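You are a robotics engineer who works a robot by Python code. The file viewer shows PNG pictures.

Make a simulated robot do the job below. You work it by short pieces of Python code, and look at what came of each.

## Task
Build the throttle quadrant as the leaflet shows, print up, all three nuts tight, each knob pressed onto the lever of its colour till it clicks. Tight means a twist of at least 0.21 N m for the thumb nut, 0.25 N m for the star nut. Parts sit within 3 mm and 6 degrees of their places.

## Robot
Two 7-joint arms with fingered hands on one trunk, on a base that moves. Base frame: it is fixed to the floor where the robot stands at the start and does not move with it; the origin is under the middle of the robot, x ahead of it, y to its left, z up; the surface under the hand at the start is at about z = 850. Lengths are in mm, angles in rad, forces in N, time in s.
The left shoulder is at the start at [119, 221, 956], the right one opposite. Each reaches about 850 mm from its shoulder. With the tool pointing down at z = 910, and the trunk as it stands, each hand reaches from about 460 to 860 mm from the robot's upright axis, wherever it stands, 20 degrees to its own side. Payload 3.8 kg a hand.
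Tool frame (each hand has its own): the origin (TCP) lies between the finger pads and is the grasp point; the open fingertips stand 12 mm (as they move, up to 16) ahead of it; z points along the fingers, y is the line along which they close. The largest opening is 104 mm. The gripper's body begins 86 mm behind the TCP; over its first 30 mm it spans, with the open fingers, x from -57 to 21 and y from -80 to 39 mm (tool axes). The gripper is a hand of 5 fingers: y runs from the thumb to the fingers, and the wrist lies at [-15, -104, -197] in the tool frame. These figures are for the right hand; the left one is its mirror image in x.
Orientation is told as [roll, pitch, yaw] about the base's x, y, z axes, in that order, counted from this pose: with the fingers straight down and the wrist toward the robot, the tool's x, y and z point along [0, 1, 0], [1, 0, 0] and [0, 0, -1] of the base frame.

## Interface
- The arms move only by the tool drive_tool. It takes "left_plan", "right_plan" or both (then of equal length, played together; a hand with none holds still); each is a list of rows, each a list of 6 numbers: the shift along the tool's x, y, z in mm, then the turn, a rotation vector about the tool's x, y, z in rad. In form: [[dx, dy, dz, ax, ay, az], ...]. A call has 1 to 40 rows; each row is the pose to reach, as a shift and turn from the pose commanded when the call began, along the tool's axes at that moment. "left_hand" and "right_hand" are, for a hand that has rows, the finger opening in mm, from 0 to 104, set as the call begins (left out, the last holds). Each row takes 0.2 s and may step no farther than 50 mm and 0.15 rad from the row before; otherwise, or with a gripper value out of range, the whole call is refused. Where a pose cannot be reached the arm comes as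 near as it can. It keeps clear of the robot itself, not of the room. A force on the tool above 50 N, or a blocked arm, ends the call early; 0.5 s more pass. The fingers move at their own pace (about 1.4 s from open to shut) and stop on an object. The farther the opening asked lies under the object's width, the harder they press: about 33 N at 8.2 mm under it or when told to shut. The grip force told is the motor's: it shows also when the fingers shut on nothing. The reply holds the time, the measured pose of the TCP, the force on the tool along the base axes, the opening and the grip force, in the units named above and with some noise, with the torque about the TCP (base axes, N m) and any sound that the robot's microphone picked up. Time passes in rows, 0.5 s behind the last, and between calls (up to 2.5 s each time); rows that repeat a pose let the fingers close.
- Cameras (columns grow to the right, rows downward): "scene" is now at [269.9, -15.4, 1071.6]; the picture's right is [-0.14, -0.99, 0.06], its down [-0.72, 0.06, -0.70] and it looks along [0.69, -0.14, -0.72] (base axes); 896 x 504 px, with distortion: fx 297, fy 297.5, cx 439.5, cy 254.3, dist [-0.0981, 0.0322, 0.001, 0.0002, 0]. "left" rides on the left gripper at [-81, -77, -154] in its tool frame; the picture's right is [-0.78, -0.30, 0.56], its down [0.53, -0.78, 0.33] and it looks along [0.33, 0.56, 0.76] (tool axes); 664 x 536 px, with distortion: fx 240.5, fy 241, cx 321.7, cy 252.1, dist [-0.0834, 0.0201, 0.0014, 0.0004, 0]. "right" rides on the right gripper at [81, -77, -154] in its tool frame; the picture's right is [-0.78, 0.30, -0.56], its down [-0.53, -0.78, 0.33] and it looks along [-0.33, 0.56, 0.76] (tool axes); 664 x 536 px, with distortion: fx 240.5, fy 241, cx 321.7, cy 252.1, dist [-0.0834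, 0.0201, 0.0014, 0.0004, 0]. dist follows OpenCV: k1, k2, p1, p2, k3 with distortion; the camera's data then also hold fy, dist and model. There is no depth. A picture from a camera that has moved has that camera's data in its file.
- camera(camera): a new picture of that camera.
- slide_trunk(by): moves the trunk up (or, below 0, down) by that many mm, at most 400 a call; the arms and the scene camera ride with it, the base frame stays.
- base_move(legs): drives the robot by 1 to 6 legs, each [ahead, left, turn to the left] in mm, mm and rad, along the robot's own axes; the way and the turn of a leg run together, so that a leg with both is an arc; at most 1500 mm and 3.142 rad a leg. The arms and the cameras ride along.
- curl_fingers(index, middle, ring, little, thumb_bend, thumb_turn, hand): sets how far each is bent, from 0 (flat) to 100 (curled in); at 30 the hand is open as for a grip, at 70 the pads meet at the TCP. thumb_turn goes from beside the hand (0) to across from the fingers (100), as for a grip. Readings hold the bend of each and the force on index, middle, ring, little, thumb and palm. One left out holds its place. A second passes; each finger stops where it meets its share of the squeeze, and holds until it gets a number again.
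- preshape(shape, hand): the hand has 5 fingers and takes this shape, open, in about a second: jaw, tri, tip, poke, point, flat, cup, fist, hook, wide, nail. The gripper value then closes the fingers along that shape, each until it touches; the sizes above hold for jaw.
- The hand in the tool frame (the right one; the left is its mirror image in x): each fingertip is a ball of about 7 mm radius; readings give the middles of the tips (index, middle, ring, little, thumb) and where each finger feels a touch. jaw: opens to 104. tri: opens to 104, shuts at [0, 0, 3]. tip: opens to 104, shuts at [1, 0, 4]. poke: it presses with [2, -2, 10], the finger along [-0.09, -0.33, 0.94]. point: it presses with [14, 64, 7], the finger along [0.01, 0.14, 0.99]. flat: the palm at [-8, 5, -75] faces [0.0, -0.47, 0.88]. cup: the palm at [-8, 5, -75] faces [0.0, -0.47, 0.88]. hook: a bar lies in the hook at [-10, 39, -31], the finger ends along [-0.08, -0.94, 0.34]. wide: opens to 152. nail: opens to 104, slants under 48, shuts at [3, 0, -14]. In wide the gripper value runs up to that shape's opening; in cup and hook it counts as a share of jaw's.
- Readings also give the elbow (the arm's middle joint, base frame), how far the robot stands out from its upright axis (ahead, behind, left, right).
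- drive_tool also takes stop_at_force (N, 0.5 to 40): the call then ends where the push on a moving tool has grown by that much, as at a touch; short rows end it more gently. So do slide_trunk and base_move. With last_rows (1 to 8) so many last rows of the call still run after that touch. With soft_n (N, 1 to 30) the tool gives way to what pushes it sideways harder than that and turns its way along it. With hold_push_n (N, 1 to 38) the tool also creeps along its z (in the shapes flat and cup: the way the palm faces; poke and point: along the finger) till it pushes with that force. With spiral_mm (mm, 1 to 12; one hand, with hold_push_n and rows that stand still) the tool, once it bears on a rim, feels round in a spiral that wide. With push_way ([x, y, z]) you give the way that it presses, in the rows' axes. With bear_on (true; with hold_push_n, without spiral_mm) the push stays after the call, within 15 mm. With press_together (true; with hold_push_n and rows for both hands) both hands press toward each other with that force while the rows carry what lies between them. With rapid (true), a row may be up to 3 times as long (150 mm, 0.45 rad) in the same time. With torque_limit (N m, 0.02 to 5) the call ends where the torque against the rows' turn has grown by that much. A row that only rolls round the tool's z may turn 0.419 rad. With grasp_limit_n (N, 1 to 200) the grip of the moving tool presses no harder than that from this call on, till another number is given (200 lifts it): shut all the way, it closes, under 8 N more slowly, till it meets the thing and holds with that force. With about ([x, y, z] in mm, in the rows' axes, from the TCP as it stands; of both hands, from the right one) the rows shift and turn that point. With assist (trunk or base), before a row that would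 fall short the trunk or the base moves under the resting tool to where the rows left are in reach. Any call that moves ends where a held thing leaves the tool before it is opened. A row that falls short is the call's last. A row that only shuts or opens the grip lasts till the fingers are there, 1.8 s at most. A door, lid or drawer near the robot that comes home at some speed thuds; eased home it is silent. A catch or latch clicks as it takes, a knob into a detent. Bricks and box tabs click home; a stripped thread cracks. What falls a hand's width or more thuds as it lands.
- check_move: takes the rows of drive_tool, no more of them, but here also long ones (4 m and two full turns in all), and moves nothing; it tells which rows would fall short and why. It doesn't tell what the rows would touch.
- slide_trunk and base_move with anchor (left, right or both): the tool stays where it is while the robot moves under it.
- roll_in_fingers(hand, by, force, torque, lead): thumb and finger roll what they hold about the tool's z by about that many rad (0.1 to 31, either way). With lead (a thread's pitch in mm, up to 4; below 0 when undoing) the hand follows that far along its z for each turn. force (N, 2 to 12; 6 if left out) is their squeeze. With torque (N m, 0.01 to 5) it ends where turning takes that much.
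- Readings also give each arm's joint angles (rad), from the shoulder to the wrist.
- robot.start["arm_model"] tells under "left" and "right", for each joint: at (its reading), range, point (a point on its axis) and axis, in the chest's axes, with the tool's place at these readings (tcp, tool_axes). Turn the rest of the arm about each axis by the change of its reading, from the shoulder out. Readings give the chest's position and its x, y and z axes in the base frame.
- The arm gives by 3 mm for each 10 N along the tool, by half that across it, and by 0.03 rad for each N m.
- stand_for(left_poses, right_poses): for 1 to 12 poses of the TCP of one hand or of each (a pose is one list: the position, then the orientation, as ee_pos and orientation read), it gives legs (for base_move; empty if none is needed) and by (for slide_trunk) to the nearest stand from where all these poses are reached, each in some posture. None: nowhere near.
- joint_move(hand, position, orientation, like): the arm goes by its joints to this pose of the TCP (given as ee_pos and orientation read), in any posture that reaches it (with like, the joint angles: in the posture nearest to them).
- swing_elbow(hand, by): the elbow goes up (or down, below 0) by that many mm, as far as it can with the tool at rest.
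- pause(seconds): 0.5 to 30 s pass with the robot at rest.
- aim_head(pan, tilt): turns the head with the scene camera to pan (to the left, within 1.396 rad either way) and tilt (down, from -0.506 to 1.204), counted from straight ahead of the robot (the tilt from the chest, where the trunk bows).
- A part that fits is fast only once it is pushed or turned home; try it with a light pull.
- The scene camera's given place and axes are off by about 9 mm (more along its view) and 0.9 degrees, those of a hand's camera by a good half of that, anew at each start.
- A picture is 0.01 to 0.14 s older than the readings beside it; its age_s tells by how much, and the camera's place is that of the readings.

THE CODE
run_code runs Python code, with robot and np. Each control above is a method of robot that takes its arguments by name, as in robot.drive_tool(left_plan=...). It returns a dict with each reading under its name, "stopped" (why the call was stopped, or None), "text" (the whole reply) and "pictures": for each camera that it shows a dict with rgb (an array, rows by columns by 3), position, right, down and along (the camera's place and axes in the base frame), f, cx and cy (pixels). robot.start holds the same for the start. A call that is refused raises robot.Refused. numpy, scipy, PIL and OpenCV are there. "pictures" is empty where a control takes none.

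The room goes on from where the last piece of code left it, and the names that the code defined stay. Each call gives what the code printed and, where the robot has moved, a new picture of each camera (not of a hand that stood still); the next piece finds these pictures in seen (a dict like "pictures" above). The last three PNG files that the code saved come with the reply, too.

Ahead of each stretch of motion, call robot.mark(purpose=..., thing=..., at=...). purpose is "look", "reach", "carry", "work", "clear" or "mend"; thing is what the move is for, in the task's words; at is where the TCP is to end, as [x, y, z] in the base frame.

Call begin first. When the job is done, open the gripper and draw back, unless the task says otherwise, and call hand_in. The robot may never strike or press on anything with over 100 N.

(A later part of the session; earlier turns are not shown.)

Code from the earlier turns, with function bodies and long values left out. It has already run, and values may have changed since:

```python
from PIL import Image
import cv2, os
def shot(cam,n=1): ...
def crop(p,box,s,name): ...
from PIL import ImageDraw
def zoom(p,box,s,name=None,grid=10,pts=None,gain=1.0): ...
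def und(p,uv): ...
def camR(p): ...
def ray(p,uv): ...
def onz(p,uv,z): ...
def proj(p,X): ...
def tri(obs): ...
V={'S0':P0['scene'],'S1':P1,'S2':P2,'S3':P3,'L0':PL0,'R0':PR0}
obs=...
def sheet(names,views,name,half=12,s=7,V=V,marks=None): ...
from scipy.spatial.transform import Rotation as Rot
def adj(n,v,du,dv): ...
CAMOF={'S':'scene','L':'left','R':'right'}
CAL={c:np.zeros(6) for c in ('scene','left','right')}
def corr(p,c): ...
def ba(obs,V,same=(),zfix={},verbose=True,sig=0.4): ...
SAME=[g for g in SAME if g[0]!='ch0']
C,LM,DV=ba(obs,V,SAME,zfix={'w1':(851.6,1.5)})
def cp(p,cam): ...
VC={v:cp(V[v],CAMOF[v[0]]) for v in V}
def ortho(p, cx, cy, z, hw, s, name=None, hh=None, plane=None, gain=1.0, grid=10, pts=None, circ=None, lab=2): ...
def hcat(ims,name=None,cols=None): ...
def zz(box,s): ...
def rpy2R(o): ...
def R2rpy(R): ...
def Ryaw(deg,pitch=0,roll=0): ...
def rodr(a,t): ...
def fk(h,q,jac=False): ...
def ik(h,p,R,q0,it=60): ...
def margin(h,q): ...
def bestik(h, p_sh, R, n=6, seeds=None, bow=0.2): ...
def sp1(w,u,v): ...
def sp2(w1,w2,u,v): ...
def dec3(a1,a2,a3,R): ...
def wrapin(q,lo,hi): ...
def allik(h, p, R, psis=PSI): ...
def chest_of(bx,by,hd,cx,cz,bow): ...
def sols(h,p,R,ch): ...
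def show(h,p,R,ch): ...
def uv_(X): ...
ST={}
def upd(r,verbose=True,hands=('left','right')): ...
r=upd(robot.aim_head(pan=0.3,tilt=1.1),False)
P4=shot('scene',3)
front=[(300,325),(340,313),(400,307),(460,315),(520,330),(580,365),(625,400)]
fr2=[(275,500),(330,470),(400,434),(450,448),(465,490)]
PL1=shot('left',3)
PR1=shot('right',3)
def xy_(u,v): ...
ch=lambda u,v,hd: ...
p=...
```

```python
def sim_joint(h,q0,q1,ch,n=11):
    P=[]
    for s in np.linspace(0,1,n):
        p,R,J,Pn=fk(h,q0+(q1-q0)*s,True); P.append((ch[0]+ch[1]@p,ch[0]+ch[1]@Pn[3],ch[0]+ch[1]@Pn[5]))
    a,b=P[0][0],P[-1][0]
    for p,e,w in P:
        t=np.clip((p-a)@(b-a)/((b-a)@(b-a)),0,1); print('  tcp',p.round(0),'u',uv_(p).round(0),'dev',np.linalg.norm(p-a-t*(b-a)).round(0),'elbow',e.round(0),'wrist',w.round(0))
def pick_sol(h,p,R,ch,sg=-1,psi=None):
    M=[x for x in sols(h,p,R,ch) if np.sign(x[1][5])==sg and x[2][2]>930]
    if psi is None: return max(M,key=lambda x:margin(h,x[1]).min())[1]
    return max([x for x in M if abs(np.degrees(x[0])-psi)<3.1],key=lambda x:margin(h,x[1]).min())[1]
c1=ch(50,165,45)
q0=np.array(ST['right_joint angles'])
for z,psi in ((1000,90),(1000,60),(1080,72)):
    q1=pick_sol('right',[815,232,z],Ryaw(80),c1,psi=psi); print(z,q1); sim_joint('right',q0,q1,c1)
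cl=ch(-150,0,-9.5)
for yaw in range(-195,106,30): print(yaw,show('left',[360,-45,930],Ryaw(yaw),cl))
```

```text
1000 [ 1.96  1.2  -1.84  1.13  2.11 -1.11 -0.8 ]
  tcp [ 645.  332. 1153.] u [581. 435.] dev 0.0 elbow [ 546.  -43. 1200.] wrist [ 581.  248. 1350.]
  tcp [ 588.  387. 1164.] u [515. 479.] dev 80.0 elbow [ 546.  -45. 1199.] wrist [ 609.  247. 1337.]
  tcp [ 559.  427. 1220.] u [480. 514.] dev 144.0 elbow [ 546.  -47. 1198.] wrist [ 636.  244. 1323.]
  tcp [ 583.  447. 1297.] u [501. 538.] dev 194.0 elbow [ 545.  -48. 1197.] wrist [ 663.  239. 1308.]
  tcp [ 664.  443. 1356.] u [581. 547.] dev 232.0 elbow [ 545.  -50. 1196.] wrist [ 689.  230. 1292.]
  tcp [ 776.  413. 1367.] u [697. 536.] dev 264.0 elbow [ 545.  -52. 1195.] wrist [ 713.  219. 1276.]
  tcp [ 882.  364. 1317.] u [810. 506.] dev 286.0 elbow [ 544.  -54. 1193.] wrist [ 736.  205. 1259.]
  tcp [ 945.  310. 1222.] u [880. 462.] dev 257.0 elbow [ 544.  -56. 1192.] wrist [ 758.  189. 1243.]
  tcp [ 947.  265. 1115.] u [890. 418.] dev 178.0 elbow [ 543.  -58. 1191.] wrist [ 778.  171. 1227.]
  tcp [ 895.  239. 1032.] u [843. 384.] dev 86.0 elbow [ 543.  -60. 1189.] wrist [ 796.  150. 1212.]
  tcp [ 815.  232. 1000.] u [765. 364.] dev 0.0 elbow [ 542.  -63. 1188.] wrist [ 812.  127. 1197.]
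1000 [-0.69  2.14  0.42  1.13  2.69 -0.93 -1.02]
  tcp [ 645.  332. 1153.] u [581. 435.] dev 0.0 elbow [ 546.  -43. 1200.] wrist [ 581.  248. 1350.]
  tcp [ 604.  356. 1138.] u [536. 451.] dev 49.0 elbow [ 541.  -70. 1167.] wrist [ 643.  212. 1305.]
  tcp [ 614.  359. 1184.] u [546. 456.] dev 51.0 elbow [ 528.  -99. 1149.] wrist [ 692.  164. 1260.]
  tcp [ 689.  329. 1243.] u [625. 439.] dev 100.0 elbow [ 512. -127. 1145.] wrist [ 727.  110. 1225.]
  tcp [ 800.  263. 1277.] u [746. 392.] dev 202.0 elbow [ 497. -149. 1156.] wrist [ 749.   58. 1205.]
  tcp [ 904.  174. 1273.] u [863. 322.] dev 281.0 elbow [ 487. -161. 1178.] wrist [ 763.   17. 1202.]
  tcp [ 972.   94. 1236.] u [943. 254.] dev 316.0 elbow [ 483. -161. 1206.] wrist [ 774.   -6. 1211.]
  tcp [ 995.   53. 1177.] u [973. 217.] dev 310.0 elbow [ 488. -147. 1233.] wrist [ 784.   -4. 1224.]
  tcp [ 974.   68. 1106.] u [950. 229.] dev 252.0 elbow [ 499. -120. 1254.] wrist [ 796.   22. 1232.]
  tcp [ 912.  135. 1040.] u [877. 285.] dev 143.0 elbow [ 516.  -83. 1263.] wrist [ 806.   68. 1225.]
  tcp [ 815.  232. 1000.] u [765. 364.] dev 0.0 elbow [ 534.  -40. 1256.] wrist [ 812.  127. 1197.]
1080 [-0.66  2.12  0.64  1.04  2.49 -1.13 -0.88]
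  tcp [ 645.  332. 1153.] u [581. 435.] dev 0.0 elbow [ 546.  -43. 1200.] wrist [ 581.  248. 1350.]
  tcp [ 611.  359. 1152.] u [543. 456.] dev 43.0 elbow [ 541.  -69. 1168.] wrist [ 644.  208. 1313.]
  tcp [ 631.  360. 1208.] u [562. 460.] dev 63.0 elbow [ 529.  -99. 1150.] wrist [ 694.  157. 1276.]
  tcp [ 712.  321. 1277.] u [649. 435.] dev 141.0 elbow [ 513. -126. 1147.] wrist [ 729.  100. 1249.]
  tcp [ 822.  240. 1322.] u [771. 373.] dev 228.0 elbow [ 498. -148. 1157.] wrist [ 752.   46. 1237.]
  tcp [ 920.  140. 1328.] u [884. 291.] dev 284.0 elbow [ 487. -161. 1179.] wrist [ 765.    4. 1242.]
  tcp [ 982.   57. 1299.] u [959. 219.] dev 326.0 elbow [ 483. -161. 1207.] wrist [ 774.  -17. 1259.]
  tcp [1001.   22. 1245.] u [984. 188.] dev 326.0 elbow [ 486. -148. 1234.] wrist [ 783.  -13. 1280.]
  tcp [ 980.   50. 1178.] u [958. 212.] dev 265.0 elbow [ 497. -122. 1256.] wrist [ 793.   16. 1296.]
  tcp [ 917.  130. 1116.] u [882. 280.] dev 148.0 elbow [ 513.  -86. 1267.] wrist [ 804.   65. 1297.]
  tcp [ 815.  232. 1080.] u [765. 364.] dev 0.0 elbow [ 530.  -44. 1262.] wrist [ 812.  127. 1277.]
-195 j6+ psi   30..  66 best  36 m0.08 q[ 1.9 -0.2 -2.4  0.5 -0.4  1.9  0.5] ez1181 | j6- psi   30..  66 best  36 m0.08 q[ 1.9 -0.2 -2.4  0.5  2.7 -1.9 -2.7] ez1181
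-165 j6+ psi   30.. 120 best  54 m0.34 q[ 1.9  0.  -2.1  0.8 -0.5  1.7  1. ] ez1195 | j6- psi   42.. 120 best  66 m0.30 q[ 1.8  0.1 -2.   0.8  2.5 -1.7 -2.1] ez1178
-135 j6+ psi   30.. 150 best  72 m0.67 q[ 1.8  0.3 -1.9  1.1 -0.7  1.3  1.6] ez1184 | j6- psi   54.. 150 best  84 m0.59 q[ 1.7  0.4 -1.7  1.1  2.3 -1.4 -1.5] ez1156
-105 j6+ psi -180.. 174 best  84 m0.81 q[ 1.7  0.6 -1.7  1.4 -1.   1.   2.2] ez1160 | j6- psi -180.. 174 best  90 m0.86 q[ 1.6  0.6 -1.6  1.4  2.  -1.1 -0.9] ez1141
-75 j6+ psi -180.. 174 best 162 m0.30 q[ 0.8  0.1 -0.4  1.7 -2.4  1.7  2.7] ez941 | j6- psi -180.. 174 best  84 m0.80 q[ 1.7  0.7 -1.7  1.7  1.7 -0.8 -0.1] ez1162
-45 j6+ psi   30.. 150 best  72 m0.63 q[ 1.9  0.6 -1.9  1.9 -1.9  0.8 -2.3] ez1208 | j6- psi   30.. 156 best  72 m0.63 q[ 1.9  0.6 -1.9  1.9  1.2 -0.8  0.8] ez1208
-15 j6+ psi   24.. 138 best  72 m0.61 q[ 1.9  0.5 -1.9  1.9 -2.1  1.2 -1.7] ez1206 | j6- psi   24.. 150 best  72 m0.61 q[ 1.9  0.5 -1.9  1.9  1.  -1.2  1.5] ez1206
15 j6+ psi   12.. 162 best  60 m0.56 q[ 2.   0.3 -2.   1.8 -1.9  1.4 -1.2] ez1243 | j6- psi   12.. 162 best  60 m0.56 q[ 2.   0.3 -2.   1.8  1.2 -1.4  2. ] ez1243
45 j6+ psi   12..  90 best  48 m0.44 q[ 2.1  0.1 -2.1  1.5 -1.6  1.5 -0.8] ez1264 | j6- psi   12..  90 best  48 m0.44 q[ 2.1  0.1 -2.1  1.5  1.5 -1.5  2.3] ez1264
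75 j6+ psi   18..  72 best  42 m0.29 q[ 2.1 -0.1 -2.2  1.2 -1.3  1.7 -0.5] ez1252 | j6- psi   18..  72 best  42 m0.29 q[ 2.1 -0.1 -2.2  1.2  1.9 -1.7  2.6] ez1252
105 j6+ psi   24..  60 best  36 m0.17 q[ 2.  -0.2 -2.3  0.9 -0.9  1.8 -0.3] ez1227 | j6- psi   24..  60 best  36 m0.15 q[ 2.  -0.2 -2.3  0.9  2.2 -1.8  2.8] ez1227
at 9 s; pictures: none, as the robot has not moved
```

```python
from scipy.spatial.transform import Slerp
def pose(h): return np.array(ST[h+'_ee_pos'],float),rpy2R(ST[h+'_orientation'])
def chest(): return np.array(ST['chest position'],float),np.array(ST['chest axes']).T
def basepose():
    cp_,cR=chest(); hd=np.arctan2(-cR[0,1],cR[1,1]); return np.array(ST['robot x, y, heading'][:2]),hd
def leg_to(x,y,hd_deg):
    b,hd=basepose(); th=np.radians(hd_deg)-hd; d=np.array([x,y])-b
    d=np.array([[np.cos(hd),np.sin(hd)],[-np.sin(hd),np.cos(hd)]])@d
    if abs(th)>1e-4:
        Vm=np.array([[np.sin(th),-(1-np.cos(th))],[1-np.cos(th),np.sin(th)]])/th; d=np.linalg.solve(Vm,d)
    return [float(d[0]),float(d[1]),float(th)]
def head_to(X):
    cp_,cR=chest(); d=cR.T@(np.array(X,float)-cp_)-np.array([100,0,170])
    return dict(pan=float(np.clip(np.arctan2(d[1],d[0]),-1.39,1.39)),tilt=float(np.clip(np.arctan2(-d[2],np.hypot(d[0],d[1])),-.5,1.2)))
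def path(p0,R0,wps,v=40,w=0.13,blend=40,ease=2.0,n=None):
    # wps: list of (p,R); returns sampled poses on a blended path
    Ps=[np.array(p0,float)]+[np.array(a,float) for a,_ in wps]; Rs=[R0]+[b for _,b in wps]
    L=[max(np.linalg.norm(Ps[i+1]-Ps[i])/v,Rot.from_matrix(Rs[i].T@Rs[i+1]).magnitude()/w,1e-3) for i in range(len(wps))]
    T=np.r_[0,np.cumsum(L)]; sl=Slerp(T,Rot.from_matrix(np.array(Rs))); Ps=np.array(Ps)
    lin=lambda t:np.array([np.interp(t,T,Ps[:,k]) for k in range(3)])
    def at(t):
        for i in range(1,len(T)-1):
            b=min(blend/v,L[i-1]/2,L[i]/2)
            if abs(t-T[i])<b:
                s=(t-T[i]+b)/(2*b); p=(1-s)**2*lin(T[i]-b)+2*s*(1-s)*Ps[i]+s*s*lin(T[i]+b)
                ra,rb,rc=sl([T[i]-b,T[i],T[i]+b]); f=lambda x,y:x*Rot.from_rotvec(s*(x.inv()*y).as_rotvec())
                return p,f(f(ra,rb),f(rb,rc)).as_matrix()
        return lin(t),sl([min(max(t,0),T[-1])])[0].as_matrix()
    N=n or max(1,int(np.ceil(T[-1]+(ease if T[-1]>0.5 else 0))))
    k=np.arange(N)+.5; e=max(ease,1e-3); wt=np.minimum(1,np.minimum(k,N-k)/e); ts=np.cumsum(wt)/wt.sum()*T[-1]
    return [at(t) for t in ts]
def torows(p0,R0,poses):
    return [[float(x) for x in np.r_[R0.T@(p-p0),Rot.from_matrix(R0.T@R).as_rotvec()]] for p,R in poses]
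def plan(h,wps,hold=0,**k):
    p0,R0=pose(h); wps=[(a,R0 if b is None else b) for a,b in wps]
    ps=path(p0,R0,wps,**k); return torows(p0,R0,ps+[ps[-1]]*hold)
def check(h,wps,**k):
    rows=plan(h,wps,**k); r=robot.check_move(**{h+'_plan':rows}); print(len(rows),'rows:',r['text']); return r
LAST={}
def move(h,wps,grip=None,hold=0,v=40,w=0.13,blend=40,ease=2.0,n=None,chk=True,quiet=False,**kw):
    rows=plan(h,wps,hold,v=v,w=w,blend=blend,ease=ease,n=n)
    if chk:
        t=robot.check_move(**{h+'_plan':rows})['text']
        if 'short' in t and 'no row' not in t.lower() and 'none' not in t.lower(): raise RuntimeError(t)
    a={h+'_plan':rows}
    if grip is not None: a[h+'_hand']=float(grip)
    r=robot.drive_tool(**a,**kw); LAST['r']=r
    return upd(r,not quiet,(h,))
def mark(p,t,at): robot.mark(purpose=p,thing=t,at=[float(x) for x in at])
print(robot.check_move(right_plan=[[0,0,10,0,0,0]])['text'])
print(robot.check_move(right_plan=[[0,500,10,0,0,0]])['text'])
lg=leg_to(78,157,45); print(lg)
mark('reach','grey base plate',[646,333,1151])
r=upd(robot.base_move(legs=[lg]))
print([ (k,r[k]) for k in ('chest position','chest axes','stands out','robot x, y, heading')])
mark('look','grey base plate',ST['right_ee_pos'])
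r=upd(robot.aim_head(**head_to([800,200,850])),False); print(r['head pan, tilt'])
```

```text
every row is in reach
right fingertips at the last pose, as now bent (base frame): [[586.0, -270.0, 1140.0], [587.0, -287.0, 1139.0], [587.0, -304.0, 1143.0], [585.0, -319.0, 1162.0], [469.0, -276.0, 1141.0]]
right hand would fall short: row 1 (row 1: joint 7 at its end (1 is at the shoulder); short by 293.0 mm and 0.0 rad; no clear posture reaches the last pose from here; it does with the base 450.0 mm ahead and 0.0 to the left; with assist the robot looks for a place from which the rows are in reach)
right fingertips at the last pose, as now bent (base frame): [[1086.0, -270.0, 1140.0], [1087.0, -287.0, 1139.0], [1087.0, -304.0, 1143.0], [1085.0, -319.0, 1162.0], [969.0, -276.0, 1141.0]]
[134.1180299850088, 118.38536005034796, 0.7853981633974483]
t 12.2 stopped None
  left [ 299.3  632.9 1104.3] [-0.1  0.1 45.1] F [-0.5, 1.0, -0.6] T [-0.03, -0.02, 0.01] w 103.7 g 0.1 ff [0.0, 0.0, 0.1, 0.1, 0.1, 0.0] q [ 1.85  1.02 -1.3   2.05  1.28 -1.55  1.  ]
  right [ 644.6  335.3 1152.2] [-0.1  0.1 45.1] F [-0.2, 0.0, -0.1] T [-0.01, 0.01, 0.0] w 103.7 g 0.0 ff [0.1, 0.0, 0.1, 0.0, 0.1, 0.1] q [ 1.9   1.12 -1.26  1.82 -1.77  1.53 -2.47]
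[('chest position', [81.5, 161.9, 1163.8]), ('chest axes', [[0.7004, 0.7022, -0.1277], [-0.708, 0.7062, -0.0005], [0.0899, 0.0908, 0.9918]]), ('stands out', [605.0, 367.0, 527.0, 543.0]), ('robot x, y, heading', [76.5, 156.0, 0.786])]
[-0.798, 0.548]
at 14 s; pictures: scene, right, left
```

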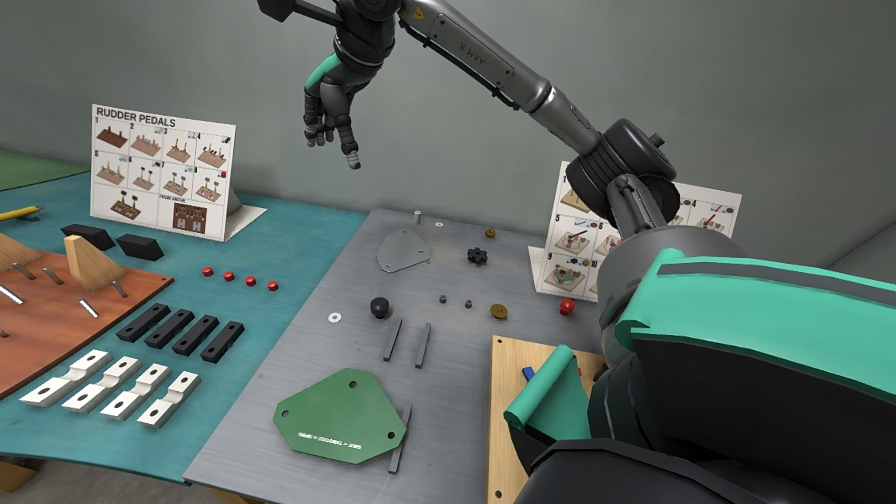

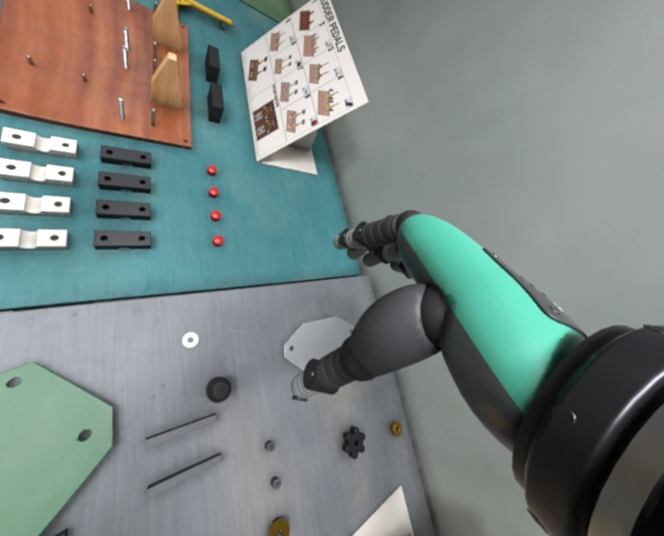

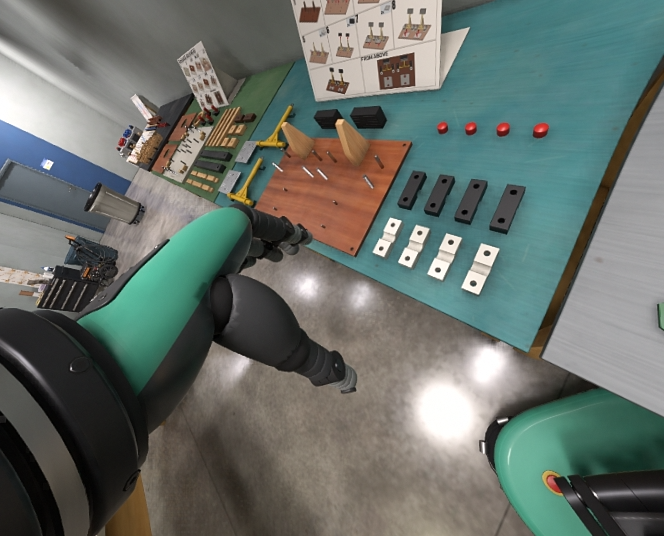

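```python
def patch(p,X,hw,s):
    g=(np.arange(int(2*hw*s)+1))/s-hw
    Yy,Xx=np.meshgrid(X[1]-g,X[0]-g)
    uv=proj(p,np.c_[Xx.ravel(),Yy.ravel(),np.full(Xx.size,X[2])]).astype(np.float32).reshape(*Xx.shape,2)
    return cv2.remap(p['rgb'].astype(np.float32).mean(2),uv[...,0],uv[...,1],cv2.INTER_CUBIC)
def match(pn,pr,uvr,X,hw=10,srch=8,s=4):
    Xr=onz(pr,uvr,X[2]); T=patch(pr,Xr,hw,s); I=patch(pn,X,hw+srch,s)
    T=cv2.GaussianBlur(T,(0,0),s*.6);I=cv2.GaussianBlur(I,(0,0),s*.6)
    M=cv2.matchTemplate(I,T,cv2.TM_CCOEFF_NORMED); i,j=np.unravel_index(M.argmax(),M.shape)
    if not(0<i<M.shape[0]-1 and 0<j<M.shape[1]-1): return None,0
    di=.5*(M[i-1,j]-M[i+1,j])/(M[i-1,j]-2*M[i,j]+M[i+1,j]); dj=.5*(M[i,j-1]-M[i,j+1])/(M[i,j-1]-2*M[i,j]+M[i,j+1])
    Xn=np.array([X[0]+srch-(i+di)/s,X[1]+srch-(j+dj)/s,X[2]])
    return proj(pn,Xn)[0],M[i,j]
REF={'scrFL':('L0',8),'scrFR':('S1',8),'scrNL':('S3',8),'scrNR':('S2',8),'w1':('L0',15),'w2':('L0',15),'gold':('L0',23),'ch0':('S3',10),'ch1':('S3',10),'ch2':('S3',10),'d1':('R0',20),'d2':('R0',20),'d3':('R0',20),'d4':('R0',20),'redH':('S2',12),'bluH':('S2',12),'blkH':('S2',12)}
def addview(v,p,names=None,thr=0.85,verbose=True):
    V[v]=p; VC[v]=cp(p,CAMOF[v[0]]); out=[]
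    H,W=p['rgb'].shape[:2]
    for n,(rv,hw) in REF.items():
        if names is not None and n not in names: continue
        c=(LM[n]-VC[v]['position'])@camR(VC[v])
        if c[2]<=0 or np.hypot(c[0],c[1])/c[2]>1.9: continue
        u=proj(VC[v],LM[n])[0]
        if not(8<u[0]<W-8 and 8<u[1]<H-8): continue
        uv,sc=match(VC[v],VC[rv],obs[n][rv],LM[n],hw)
        if uv is not None and sc>thr: obs[n][v]=tuple(uv.round(2)); out.append((n,round(float(sc),2),(uv-u).round(1).tolist()))
    if verbose: print(v,out)
P5=shot('scene',4);PR2=shot('right',4)
addview('S4',P4);addview('S5',P5);addview('R2',PR2)
others=['sp2','tn2','star','gh0','gh1','gh2','stC','stL','stR','sp1','tn1']
def sheet2(v,names,name=None,half=12,s=7):
    ims=[]
    for n in names:
        u,w=obs[n][v] if (n in obs and v in obs[n]) else proj(VC[v],LM[n])[0]
        H,W=V[v]['rgb'].shape[:2]
        if not(0<u<W and 0<w<H): continue
        z=zoom(V[v],(int(u)-half,int(w)-half,int(u)+half,int(w)+half),s,grid=0,pts=[(u,w)],gain=1.3); ImageDraw.Draw(z).text((2,2),f"{n} {v} {u:.1f},{w:.1f}",fill=(255,255,0)); ims.append(z)
    return hcat(ims,name,7)
hcat([sheet2('S4',others),sheet2('S5',others[:6]),sheet2('R2',others[:6])],'a.png',1)
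zoom(P5,(290,40,400,180),8,'b.png',gain=1.5)
```

```text
S4 [('scrFL', 0.99, [-0.1, 0.1]), ('scrFR', 0.99, [-0.6, 0.1]), ('scrNL', 0.99, [-0.3, -0.3]), ('scrNR', 0.99, [-0.4, -0.4]), ('w1', 0.97, [0.3, 0.0]), ('ch0', 0.99, [0.1, -0.1]), ('ch1', 0.99, [0.1, -0.3]), ('ch2', 0.96, [0.2, -0.2]), ('redH', 0.99, [-0.6, -0.1]), ('bluH', 0.98, [-0.5, -0.3]), ('blkH', 0.93, [-0.2, -0.6])]
S5 [('scrFL', 0.99, [0.3, 0.1]), ('scrNL', 0.99, [0.1, -0.3]), ('w1', 0.98, [0.7, 0.1]), ('w2', 0.93, [0.1, 0.1]), ('gold', 0.86, [0.1, 0.6]), ('ch0', 0.92, [0.2, -0.2]), ('ch1', 0.98, [0.4, -0.2])]
R2 [('w1', 0.98, [-1.1, 0.5]), ('ch0', 0.93, [-1.6, 0.4])]
at 14 s; pictures: a.png, b.png
```

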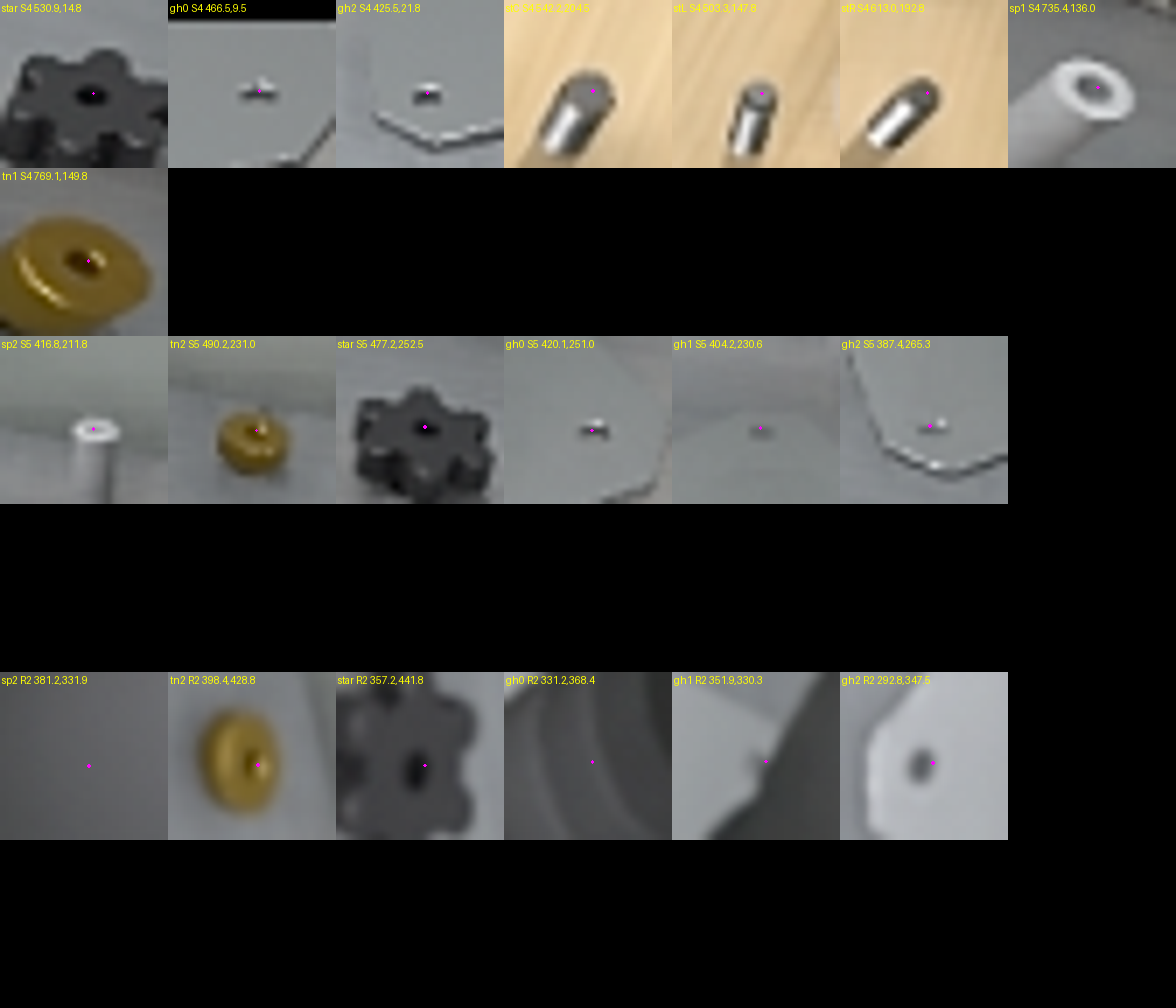

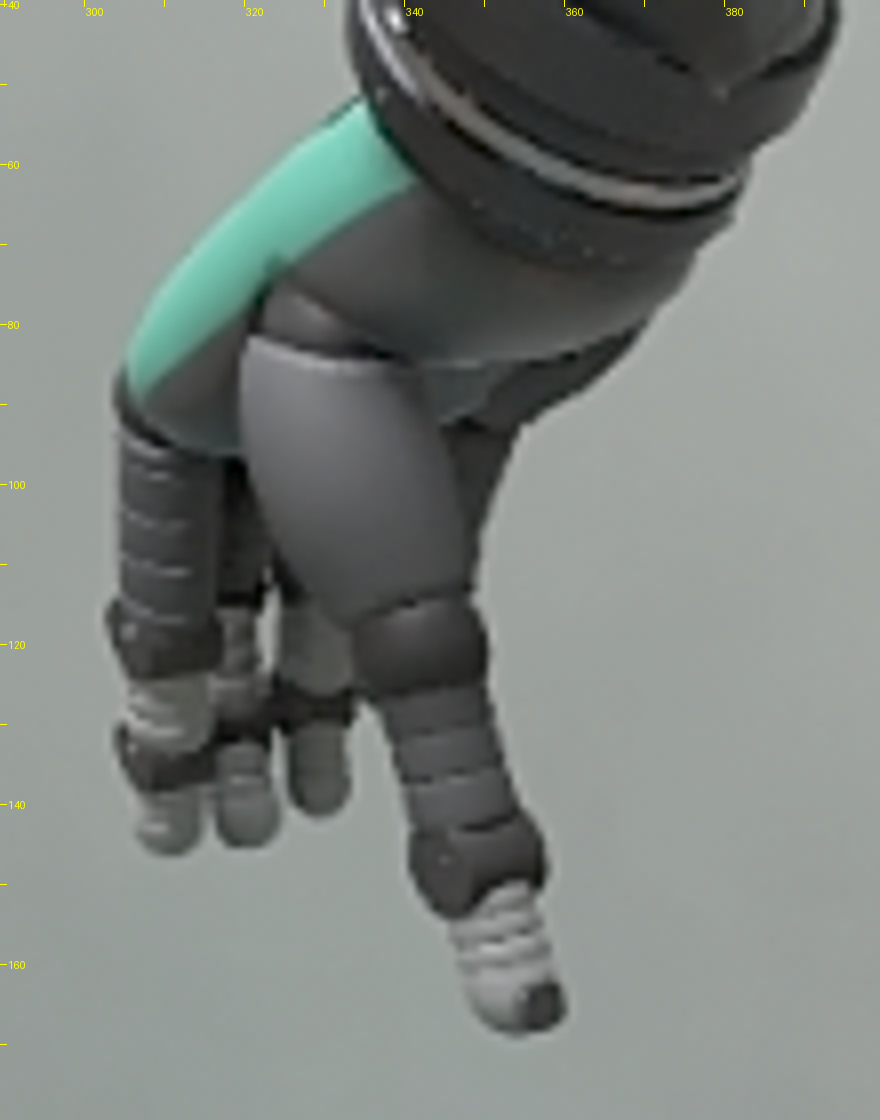

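```python
def seto(v,d):
    for n,uv in d.items(): obs.setdefault(n,{})[v]=uv
seto('S4',{'star':(530.6,15.1),'gh0':(466.5,9.5),'gh2':(425.5,22),'stC':(541.9,204.3),'stL':(502.9,147.8),'stR':(612.7,192.8),'sp1':(734.9,136.1),'tn1':(768.6,149.8)})
seto('S5',{'sp2':(417.2,211.9),'tn2':(490.1,231.0),'star':(477.4,252.6),'gh0':(420.4,250.8),'gh2':(387.9,265.2)})
seto('R2',{'tn2':(397.8,428.6),'star':(355.8,442.9),'gh2':(291.1,348.0)})
def refit(zfix={},verbose=True):
    global VC
    C,L,DV=ba(obs,V,SAME,zfix=zfix,verbose=verbose); CAL.update(C); LM.update(L)
    for v in V: VC[v]=cp(V[v],CAMOF[v[0]])
refit()
tp=np.array([735,235,1010.]);tR=Ryaw(70)
q1=pick_sol('right',tp,tR,chest(),psi=90); print(q1)
sim_joint('right',np.array(ST['right_joint angles']),q1,chest())
```

```text
scene [-1.2  3.3 -7.1] [-0.15  0.64 -0.8 ] sd [0.4 0.6 0.5]
left [ 1.3 -2.7  5.6] [-0.27  0.33  0.07] sd [1.4 1.  0.8]
right [-5.6 -7.6  6.5] [-0.11  0.37  0.02] sd [1.4 1.1 1. ]
L0 rms 0.15 max sp2 0.4 [ 0. -0.  0.] [-0.01  0.01  0.  ]
R0 rms 0.15 max tn1 0.4 [-0.2 -0.1 -0. ] [ 0.   -0.04  0.02]
R2 rms 0.26 max gh2 0.6 [0.2 0.1 0. ] [-0.01  0.04 -0.02]
S0 rms 0.13 max stC 0.3 [-0.   0.1  0.1] [ 0.01 -0.   -0.02]
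S1 rms 0.11 max tn2 0.3 [-0.  -0.1 -0.1] [0.01 0.   0.01]
S2 rms 0.13 max stC 0.3 [ 0.1 -0.2  0.1] [-0.01  0.01  0.01]
S3 rms 0.14 max w2 0.3 [-0.1  0.1  0. ] [ 0.01 -0.01 -0.  ]
S4 rms 0.11 max blkH 0.3 [ 0.   0.1 -0. ] [-0.01  0.02  0.  ]
S5 rms 0.16 max gold 0.5 [-0.   0.  -0.1] [-0.01 -0.01 -0.01]
scrFL [543.8  35.3 869.9] [0.9 0.7 1. ]
scrFR [ 506.5 -186.2  869.9] [0.8 0.8 1. ]
scrNL [309.1  74.5 869.9] [0.5 0.5 1. ]
scrNR [ 271.8 -146.7  869.9] [0.5 0.6 1. ]
w1 [587.8 346.1 851.9] [1.  0.9 1.1]
w2 [967.5 141.7 851.9] [2.  1.2 1.1]
sp2 [968.1 208.8 884.6] [2.  1.3 1.2]
sp1 [ 581.4 -338.9  884.6] [1.1 1.2 1.1]
tn2 [928.8  -4.6 866.8] [1.7 1.2 1.2]
tn1 [ 588.8 -408.8  866.9] [1.1 1.4 1.2]
star [806.7  47.9 874.1] [1.4 1.  1.1]
gh0 [820.3 190.6 854.4] [1.5 1.1 1.1]
gh1 [909.2 238.8 854.4] [1.8 1.2 1.1]
gh2 [752.2 264.6 854.4] [1.3 1.  1.1]
ch0 [448.5 281.2 863.1] [0.8 0.8 1. ]
ch1 [374.2 213.3 870.7] [0.7 0.7 1. ]
ch2 [399.8 368.4 856.6] [0.9 1.3 1.4]
stC [325.5 -41.8 926.3] [0.8 0.5 1.2]
stL [399.7  25.9 924.5] [0.6 0.5 0.9]
stR [ 373.4 -130.3  924.5] [0.6 0.6 0.9]
redH [ 394.4 -246.6  866.8] [0.7 0.9 1.1]
bluH [ 329.2 -235.7  866.8] [0.6 0.8 1.1]
blkH [ 259.  -225.4  866.8] [0.5 0.8 1.1]
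d1 [ 467.7 -253.9  866.6] [0.8 0.9 1.1]
d2 [ 456.4 -321.2  866.7] [0.8 1.1 1.1]
d3 [ 445.  -388.5  866.6] [0.8 1.2 1.1]
d4 [ 433.5 -455.9  866.6] [0.9 1.5 1.1]
gold [626.   21.6 864.7] [1.1 0.8 1.1]
[-0.58  1.73  0.75  1.67  1.86 -0.97 -0.28]
  tcp [ 646.  335. 1153.] u [581. 437.] dev 0.0 elbow [ 548.  -41. 1200.] wrist [ 583.  250. 1350.]
  tcp [ 588.  376. 1152.] u [518. 469.] dev 71.0 elbow [ 546.  -56. 1168.] wrist [ 617.  229. 1318.]
  tcp [ 567.  393. 1204.] u [494. 482.] dev 110.0 elbow [ 539.  -76. 1145.] wrist [ 647.  201. 1287.]
  tcp [ 601.  383. 1272.] u [529. 477.] dev 136.0 elbow [ 528.  -97. 1131.] wrist [ 670.  171. 1260.]
  tcp [ 679.  349. 1319.] u [612. 457.] dev 171.0 elbow [ 516. -118. 1127.] wrist [ 687.  140. 1239.]
  tcp [ 773.  300. 1326.] u [713. 424.] dev 218.0 elbow [ 506. -135. 1131.] wrist [ 698.  114. 1227.]
  tcp [ 852.  250. 1288.] u [799. 388.] dev 258.0 elbow [ 498. -148. 1143.] wrist [ 706.   96. 1220.]
  tcp [ 894.  216. 1217.] u [846. 361.] dev 252.0 elbow [ 494. -153. 1158.] wrist [ 710.   88. 1219.]
  tcp [ 886.  204. 1133.] u [840. 348.] dev 197.0 elbow [ 495. -151. 1174.] wrist [ 713.   92. 1219.]
  tcp [ 830.  213. 1057.] u [783. 348.] dev 108.0 elbow [ 501. -142. 1187.] wrist [ 714.  107. 1216.]
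  tcp [ 735.  235. 1010.] u [686. 354.] dev 0.0 elbow [ 510. -127. 1195.] wrist [ 713.  132. 1207.]
at 14 s; pictures: none, as the robot has not moved
```

```python
def pick_sol(h,p,R,ch,sg=-1,qref=None):
    qref=np.array(ST[h+'_joint angles']) if qref is None else qref
    M=[x for x in sols(h,p,R,ch) if np.sign(x[1][5])==sg and x[2][2]>930]
    return min(M,key=lambda x:np.linalg.norm((x[1]-qref)[:4]))[1]
tp=np.array([760,232,1030.]);tR=Ryaw(72)
q1=pick_sol('right',tp,tR,chest()); print(q1)
sim_joint('right',np.array(ST['right_joint angles']),q1,chest())
mark('reach','grey base plate',tp)
try:
    r=upd(robot.joint_move(hand='right',position=tp.tolist(),orientation=R2rpy(tR).tolist(),like=q1.tolist()),hands=('right',))
except robot.Refused as e: print('refused',e)
```

```text
[ 1.68  1.39 -1.36  1.53  1.78 -1.16 -0.36]
  tcp [ 646.  335. 1153.] u [581. 437.] dev 0.0 elbow [ 548.  -41. 1200.] wrist [ 583.  250. 1350.]
  tcp [ 586.  388. 1169.] u [514. 479.] dev 81.0 elbow [ 547.  -48. 1195.] wrist [ 602.  243. 1339.]
  tcp [ 549.  422. 1228.] u [472. 507.] dev 150.0 elbow [ 545.  -54. 1190.] wrist [ 621.  235. 1328.]
  tcp [ 560.  434. 1308.] u [480. 521.] dev 204.0 elbow [ 543.  -61. 1186.] wrist [ 639.  226. 1316.]
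  tcp [ 622.  425. 1374.] u [543. 522.] dev 240.0 elbow [ 541.  -68. 1182.] wrist [ 656.  215. 1304.]
  tcp [ 719.  396. 1395.] u [644. 510.] dev 261.0 elbow [ 539.  -75. 1178.] wrist [ 673.  203. 1291.]
  tcp [ 817.  355. 1359.] u [747. 486.] dev 268.0 elbow [ 536.  -82. 1175.] wrist [ 689.  190. 1279.]
  tcp [ 881.  313. 1273.] u [817. 454.] dev 255.0 elbow [ 533.  -89. 1172.] wrist [ 704.  176. 1266.]
  tcp [ 889.  276. 1168.] u [831. 420.] dev 191.0 elbow [ 530.  -96. 1169.] wrist [ 717.  161. 1253.]
  tcp [ 843.  250. 1078.] u [790. 387.] dev 98.0 elbow [ 527. -103. 1166.] wrist [ 730.  145. 1240.]
  tcp [ 760.  232. 1030.] u [711. 355.] dev 0.0 elbow [ 523. -110. 1164.] wrist [ 742.  128. 1227.]
t 18.8 stopped None
  right [ 761.1  231.  1029. ] [ 0.1 -0.2 72. ] F [-0.6, 0.3, 0.7] T [-0.06, -0.01, -0.03] w 103.7 g 0.1 ff [0.0, 0.0, 0.1, 0.0, 0.0, 0.0] q [ 1.57  1.39 -1.24  1.52  1.76 -1.17 -0.37]
at 19 s; pictures: scene, right
```

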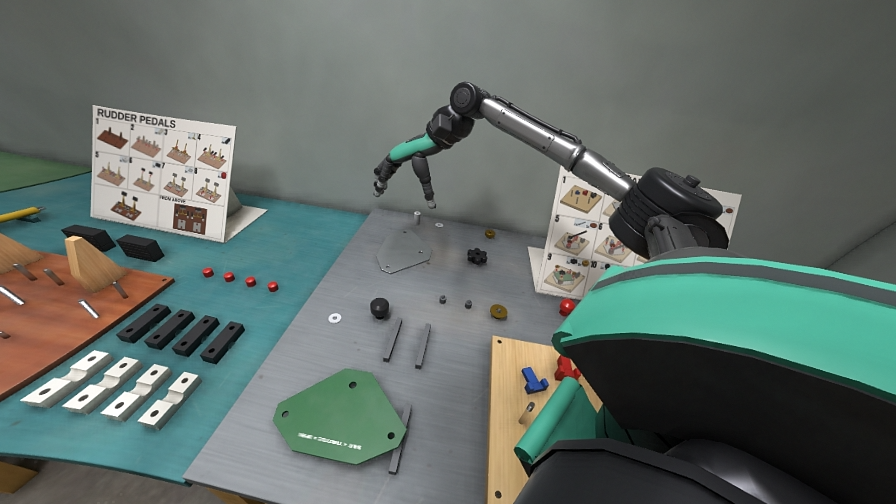

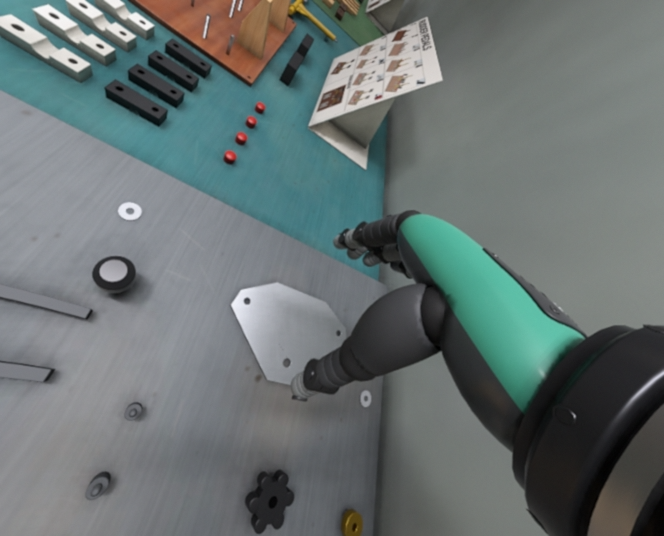

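```python
mark('reach','grey base plate',ST['right_ee_pos'])
r=upd(robot.preshape(shape='wide',hand='right'),hands=('right',))
print(r['right_fingertips'],r['right_bend'])
PR3=shot('right',5);P6=shot('scene',4)
addview('R3',PR3)
sheet2('R3',['gh0','gh1','gh2','w1','w2','star','tn2'],'a.png',half=12,s=8)
ortho(VC['R3'],830,232,854.4,100,5,'b.png',hh=115)
zoom(P6,(350,70,500,280),5,'c.png',gain=1.5)
```

```text
t 19.6 stopped None
  right [ 761.1  231.  1029. ] [-0.1 -0.2 72. ] F [0.8, -0.1, -0.1] T [0.0, 0.03, 0.01] w 149.8 g 0.1 ff [0.1, 0.0, 0.0, 0.0, 0.1, 0.1] q [ 1.57  1.39 -1.24  1.52  1.76 -1.17 -0.37]
[[5.5, 81.6, -12.9], [-11.1, 82.4, -11.5], [-27.5, 78.7, -12.9], [-45.1, 74.5, -34.8], [-0.1, -83.0, -14.5]] [14.0, 17.0, 16.0, 3.0, 0.0, 100.0]
R3 [('w1', 0.98, [-2.2, -2.2])]
at 20 s; pictures: scene, right, a.png, b.png, c.png
```

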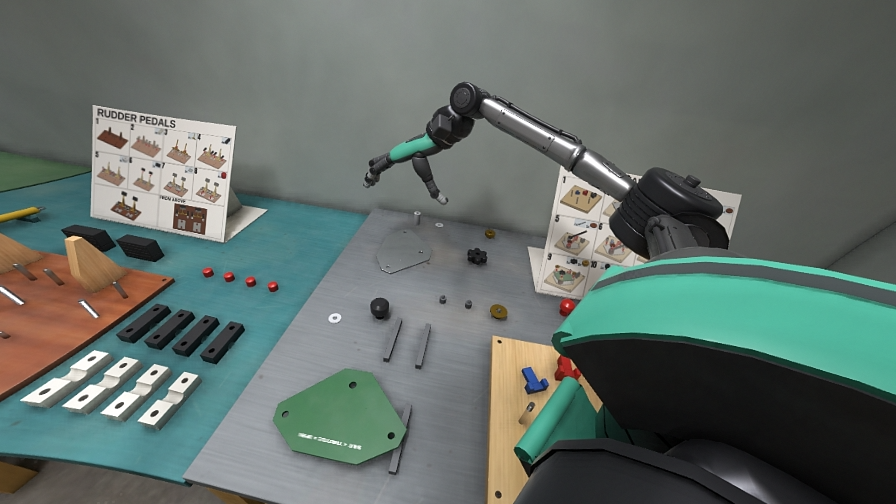

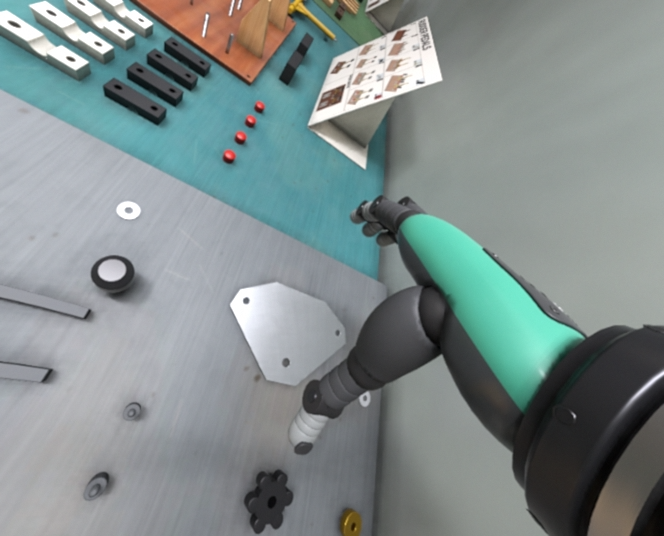

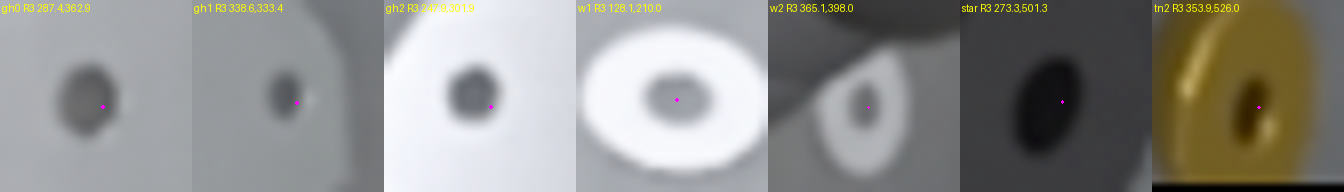

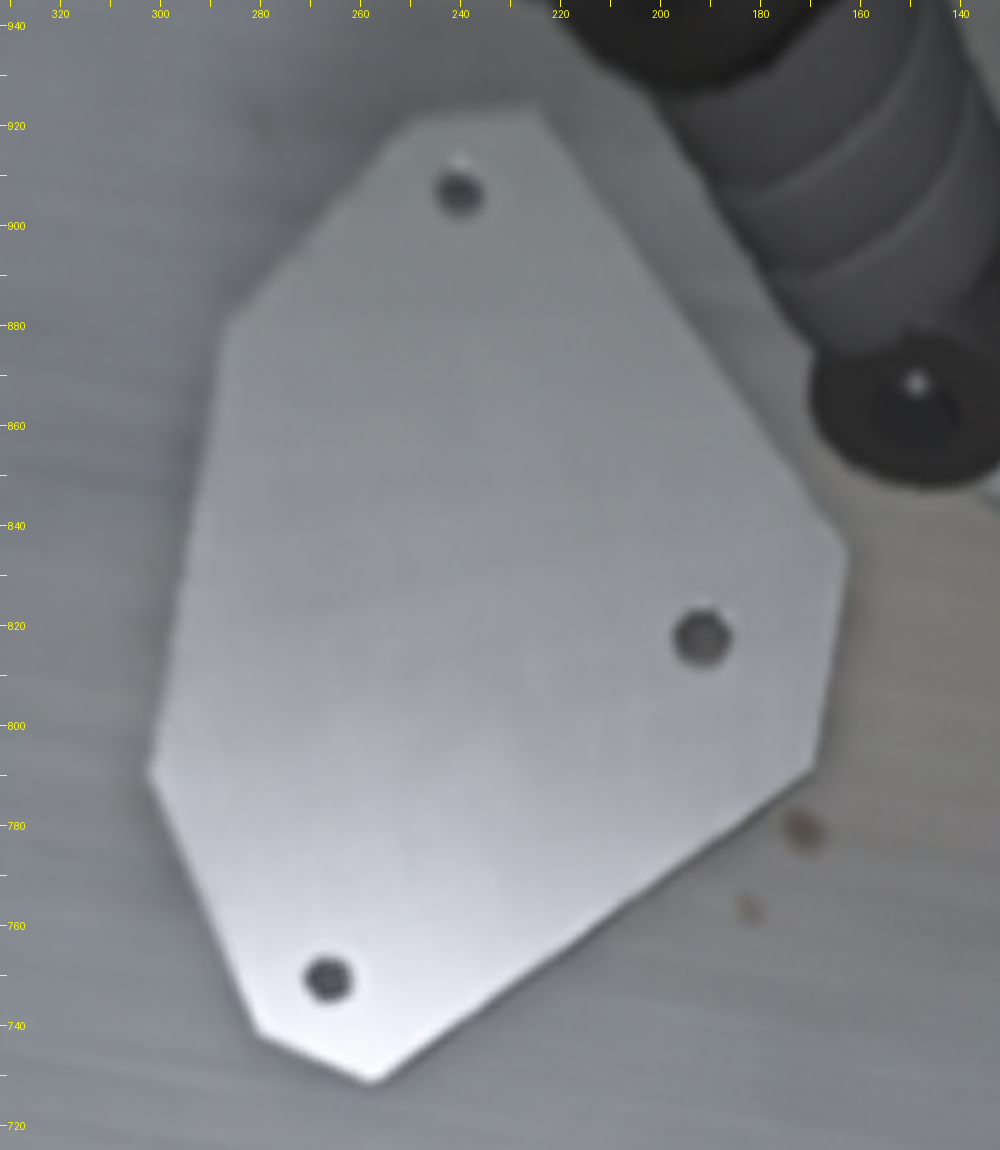

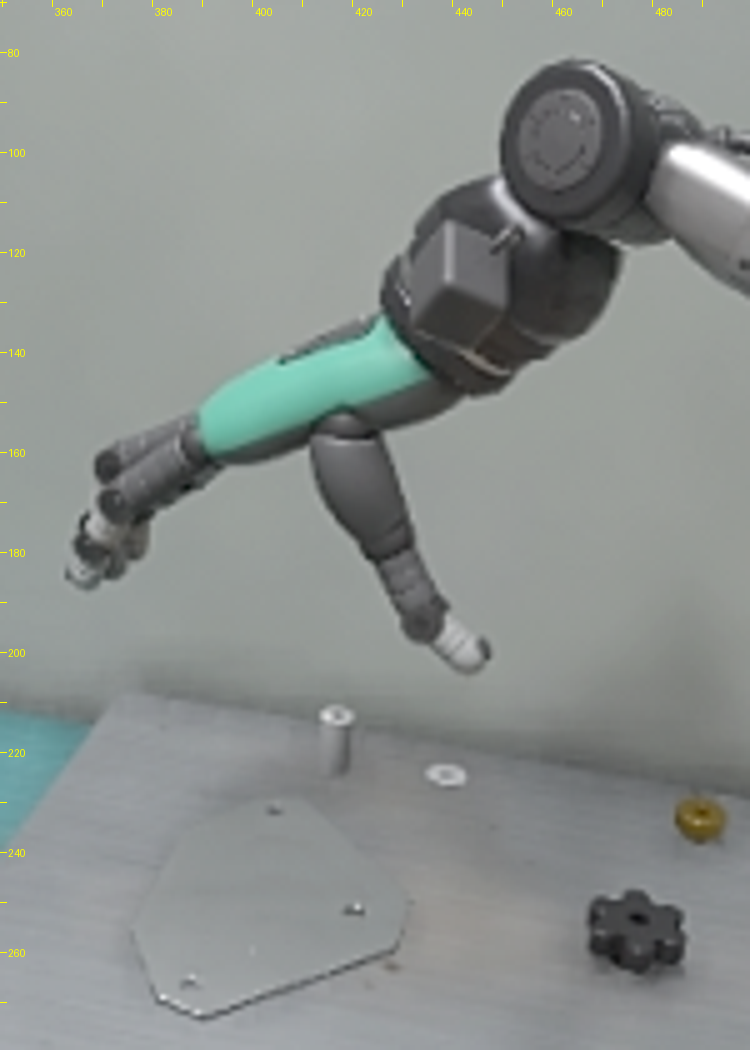

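```python
ps=[robot.camera(camera='right')['pictures']['right'] for _ in range(4)]
for p in ps: print(p['position'],np.round(p['along']*1000,1),np.round(p['right']*1000,1))
def blob(p,uv,r=6,dark=True,it=3):
    # centroid of a dark (or light) spot against its ring
    g=p['rgb'].astype(float).mean(2); u,v=uv
    for _ in range(it):
        x0,y0=int(round(u)),int(round(v)); R_=int(r+3); ys,xs=np.mgrid[y0-R_:y0+R_+1,x0-R_:x0+R_+1]; G=g[ys,xs]; d=np.hypot(xs-u,ys-v)
        ring=(d>r)&(d<r+2); A=np.c_[np.ones(ring.sum()),xs[ring]-u,ys[ring]-v]; c=np.linalg.lstsq(A,G[ring],rcond=None)[0]
        D=(c[0]+c[1]*(xs-u)+c[2]*(ys-v)-G)*(1 if dark else -1); D[d>r]=0; m=np.percentile(D[d<=r],92)
        Wt=np.clip((D/m-.2)/.4,0,1); u,v=(Wt*xs).sum()/Wt.sum(),(Wt*ys).sum()/Wt.sum()
    return (round(u,2),round(v,2))
seto('R3',{'gh0':blob(PR3,(285.5,362),6.5),'gh1':blob(PR3,(337,332.5),4.5),'gh2':blob(PR3,(245.5,300.3),5.5),'star':blob(PR3,(271.5,502),8),'w2':(364.6,397.9),'tn2':(353.3,526.5)})
print({n:obs[n]['R3'] for n in obs if 'R3' in obs[n]})
refit()
```

```text
[ 659.8  182.3 1185.1] [ 489.9  426.6 -760.2] [829.   41.7 557.7]
[ 659.8  182.3 1185.1] [ 489.9  426.6 -760.2] [829.   41.7 557.7]
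[ 659.8  182.3 1185.1] [ 489.9  426.6 -760.2] [829.   41.7 557.7]
[ 659.8  182.3 1185.1] [ 489.9  426.6 -760.2] [829.   41.7 557.7]
{'w1': (np.float64(128.12), np.float64(210.0)), 'w2': (364.6, 397.9), 'tn2': (353.3, 526.5), 'star': (np.float64(271.44), np.float64(501.74)), 'gh0': (np.float64(285.51), np.float64(362.04)), 'gh1': (np.float64(337.13), np.float64(332.37)), 'gh2': (np.float64(245.71), np.float64(300.27))}
scene [-0.8  3.4 -7.5] [-0.17  0.63 -0.79] sd [0.4 0.6 0.5]
left [ 2.1 -2.4  5.2] [-0.3   0.36  0.09] sd [1.4 1.  0.8]
right [-5.9 -5.7  6.9] [-0.12  0.31  0.06] sd [1.1 1.  0.9]
L0 rms 0.17 max sp2 0.5 [ 0. -0.  0.] [-0.01  0.01  0.  ]
R0 rms 0.19 max tn1 0.5 [-0.3 -0.3 -0.1] [ 0.04 -0.09  0.03]
R2 rms 0.24 max gh2 0.5 [ 0.1  0.  -0.1] [-0.04  0.03 -0.01]
R3 rms 0.27 max gh2 0.4 [0.2 0.2 0.3] [-0.    0.04 -0.02]
S0 rms 0.14 max stC 0.4 [-0.   0.1 -0. ] [ 0.02 -0.01 -0.01]
S1 rms 0.11 max tn2 0.3 [ 0.1 -0.1 -0.1] [ 0.02 -0.    0.01]
S2 rms 0.14 max stC 0.4 [ 0.1 -0.2  0.1] [-0.01  0.01  0.01]
S3 rms 0.15 max gh0 0.3 [-0.3  0.2 -0.1] [ 0.03 -0.01  0.  ]
S4 rms 0.11 max blkH 0.3 [0.  0.1 0.1] [-0.02 -0.    0.  ]
S5 rms 0.17 max gold 0.5 [0.1 0.1 0. ] [-0.03  0.02 -0.02]
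scrFL [542.2  34.9 870.8] [0.7 0.6 1. ]
scrFR [ 505.  -185.8  870.8] [0.7 0.7 1. ]
scrNL [308.4  74.  870.8] [0.5 0.5 1. ]
scrNR [ 271.2 -146.5  870.8] [0.5 0.6 1. ]
w1 [586.2 344.8 853. ] [0.8 0.8 1. ]
w2 [964.3 140.8 853. ] [1.6 1.  1.1]
sp2 [964.8 207.8 885.6] [1.8 1.1 1.1]
sp1 [ 579.5 -337.8  885.5] [1.  1.1 1.1]
tn2 [925.9  -4.9 867.8] [1.3 1.  1.1]
tn1 [ 586.9 -407.4  867.9] [1.  1.2 1.2]
star [803.9  47.4 875.1] [1.  0.8 1.1]
gh0 [817.1 189.6 855.6] [1.2 0.9 1.1]
gh1 [905.5 237.6 855.7] [1.5 1.  1.1]
gh2 [749.4 263.4 855.7] [1.  0.8 1.1]
ch0 [447.4 280.3 863.9] [0.7 0.7 1. ]
ch1 [373.3 212.5 871.5] [0.6 0.7 1. ]
ch2 [398.9 367.2 857.5] [0.8 1.3 1.4]
stC [324.7 -41.9 927.1] [0.7 0.4 1.2]
stL [398.7  25.6 925.2] [0.5 0.5 0.9]
stR [ 372.5 -130.2  925.1] [0.5 0.5 0.9]
redH [ 393.4 -246.2  867.6] [0.6 0.8 1.1]
bluH [ 328.5 -235.3  867.6] [0.5 0.7 1.1]
blkH [ 258.4 -225.1  867.6] [0.5 0.7 1.1]
d1 [ 466.3 -253.3  867.6] [0.7 0.8 1.1]
d2 [ 455.1 -320.3  867.6] [0.7 0.9 1.1]
d3 [ 443.7 -387.2  867.6] [0.8 1.1 1.1]
d4 [ 432.3 -454.3  867.5] [0.8 1.3 1.1]
gold [624.1  21.2 865.7] [0.9 0.7 1.1]
at 20 s; pictures: none, as the robot has not moved
```

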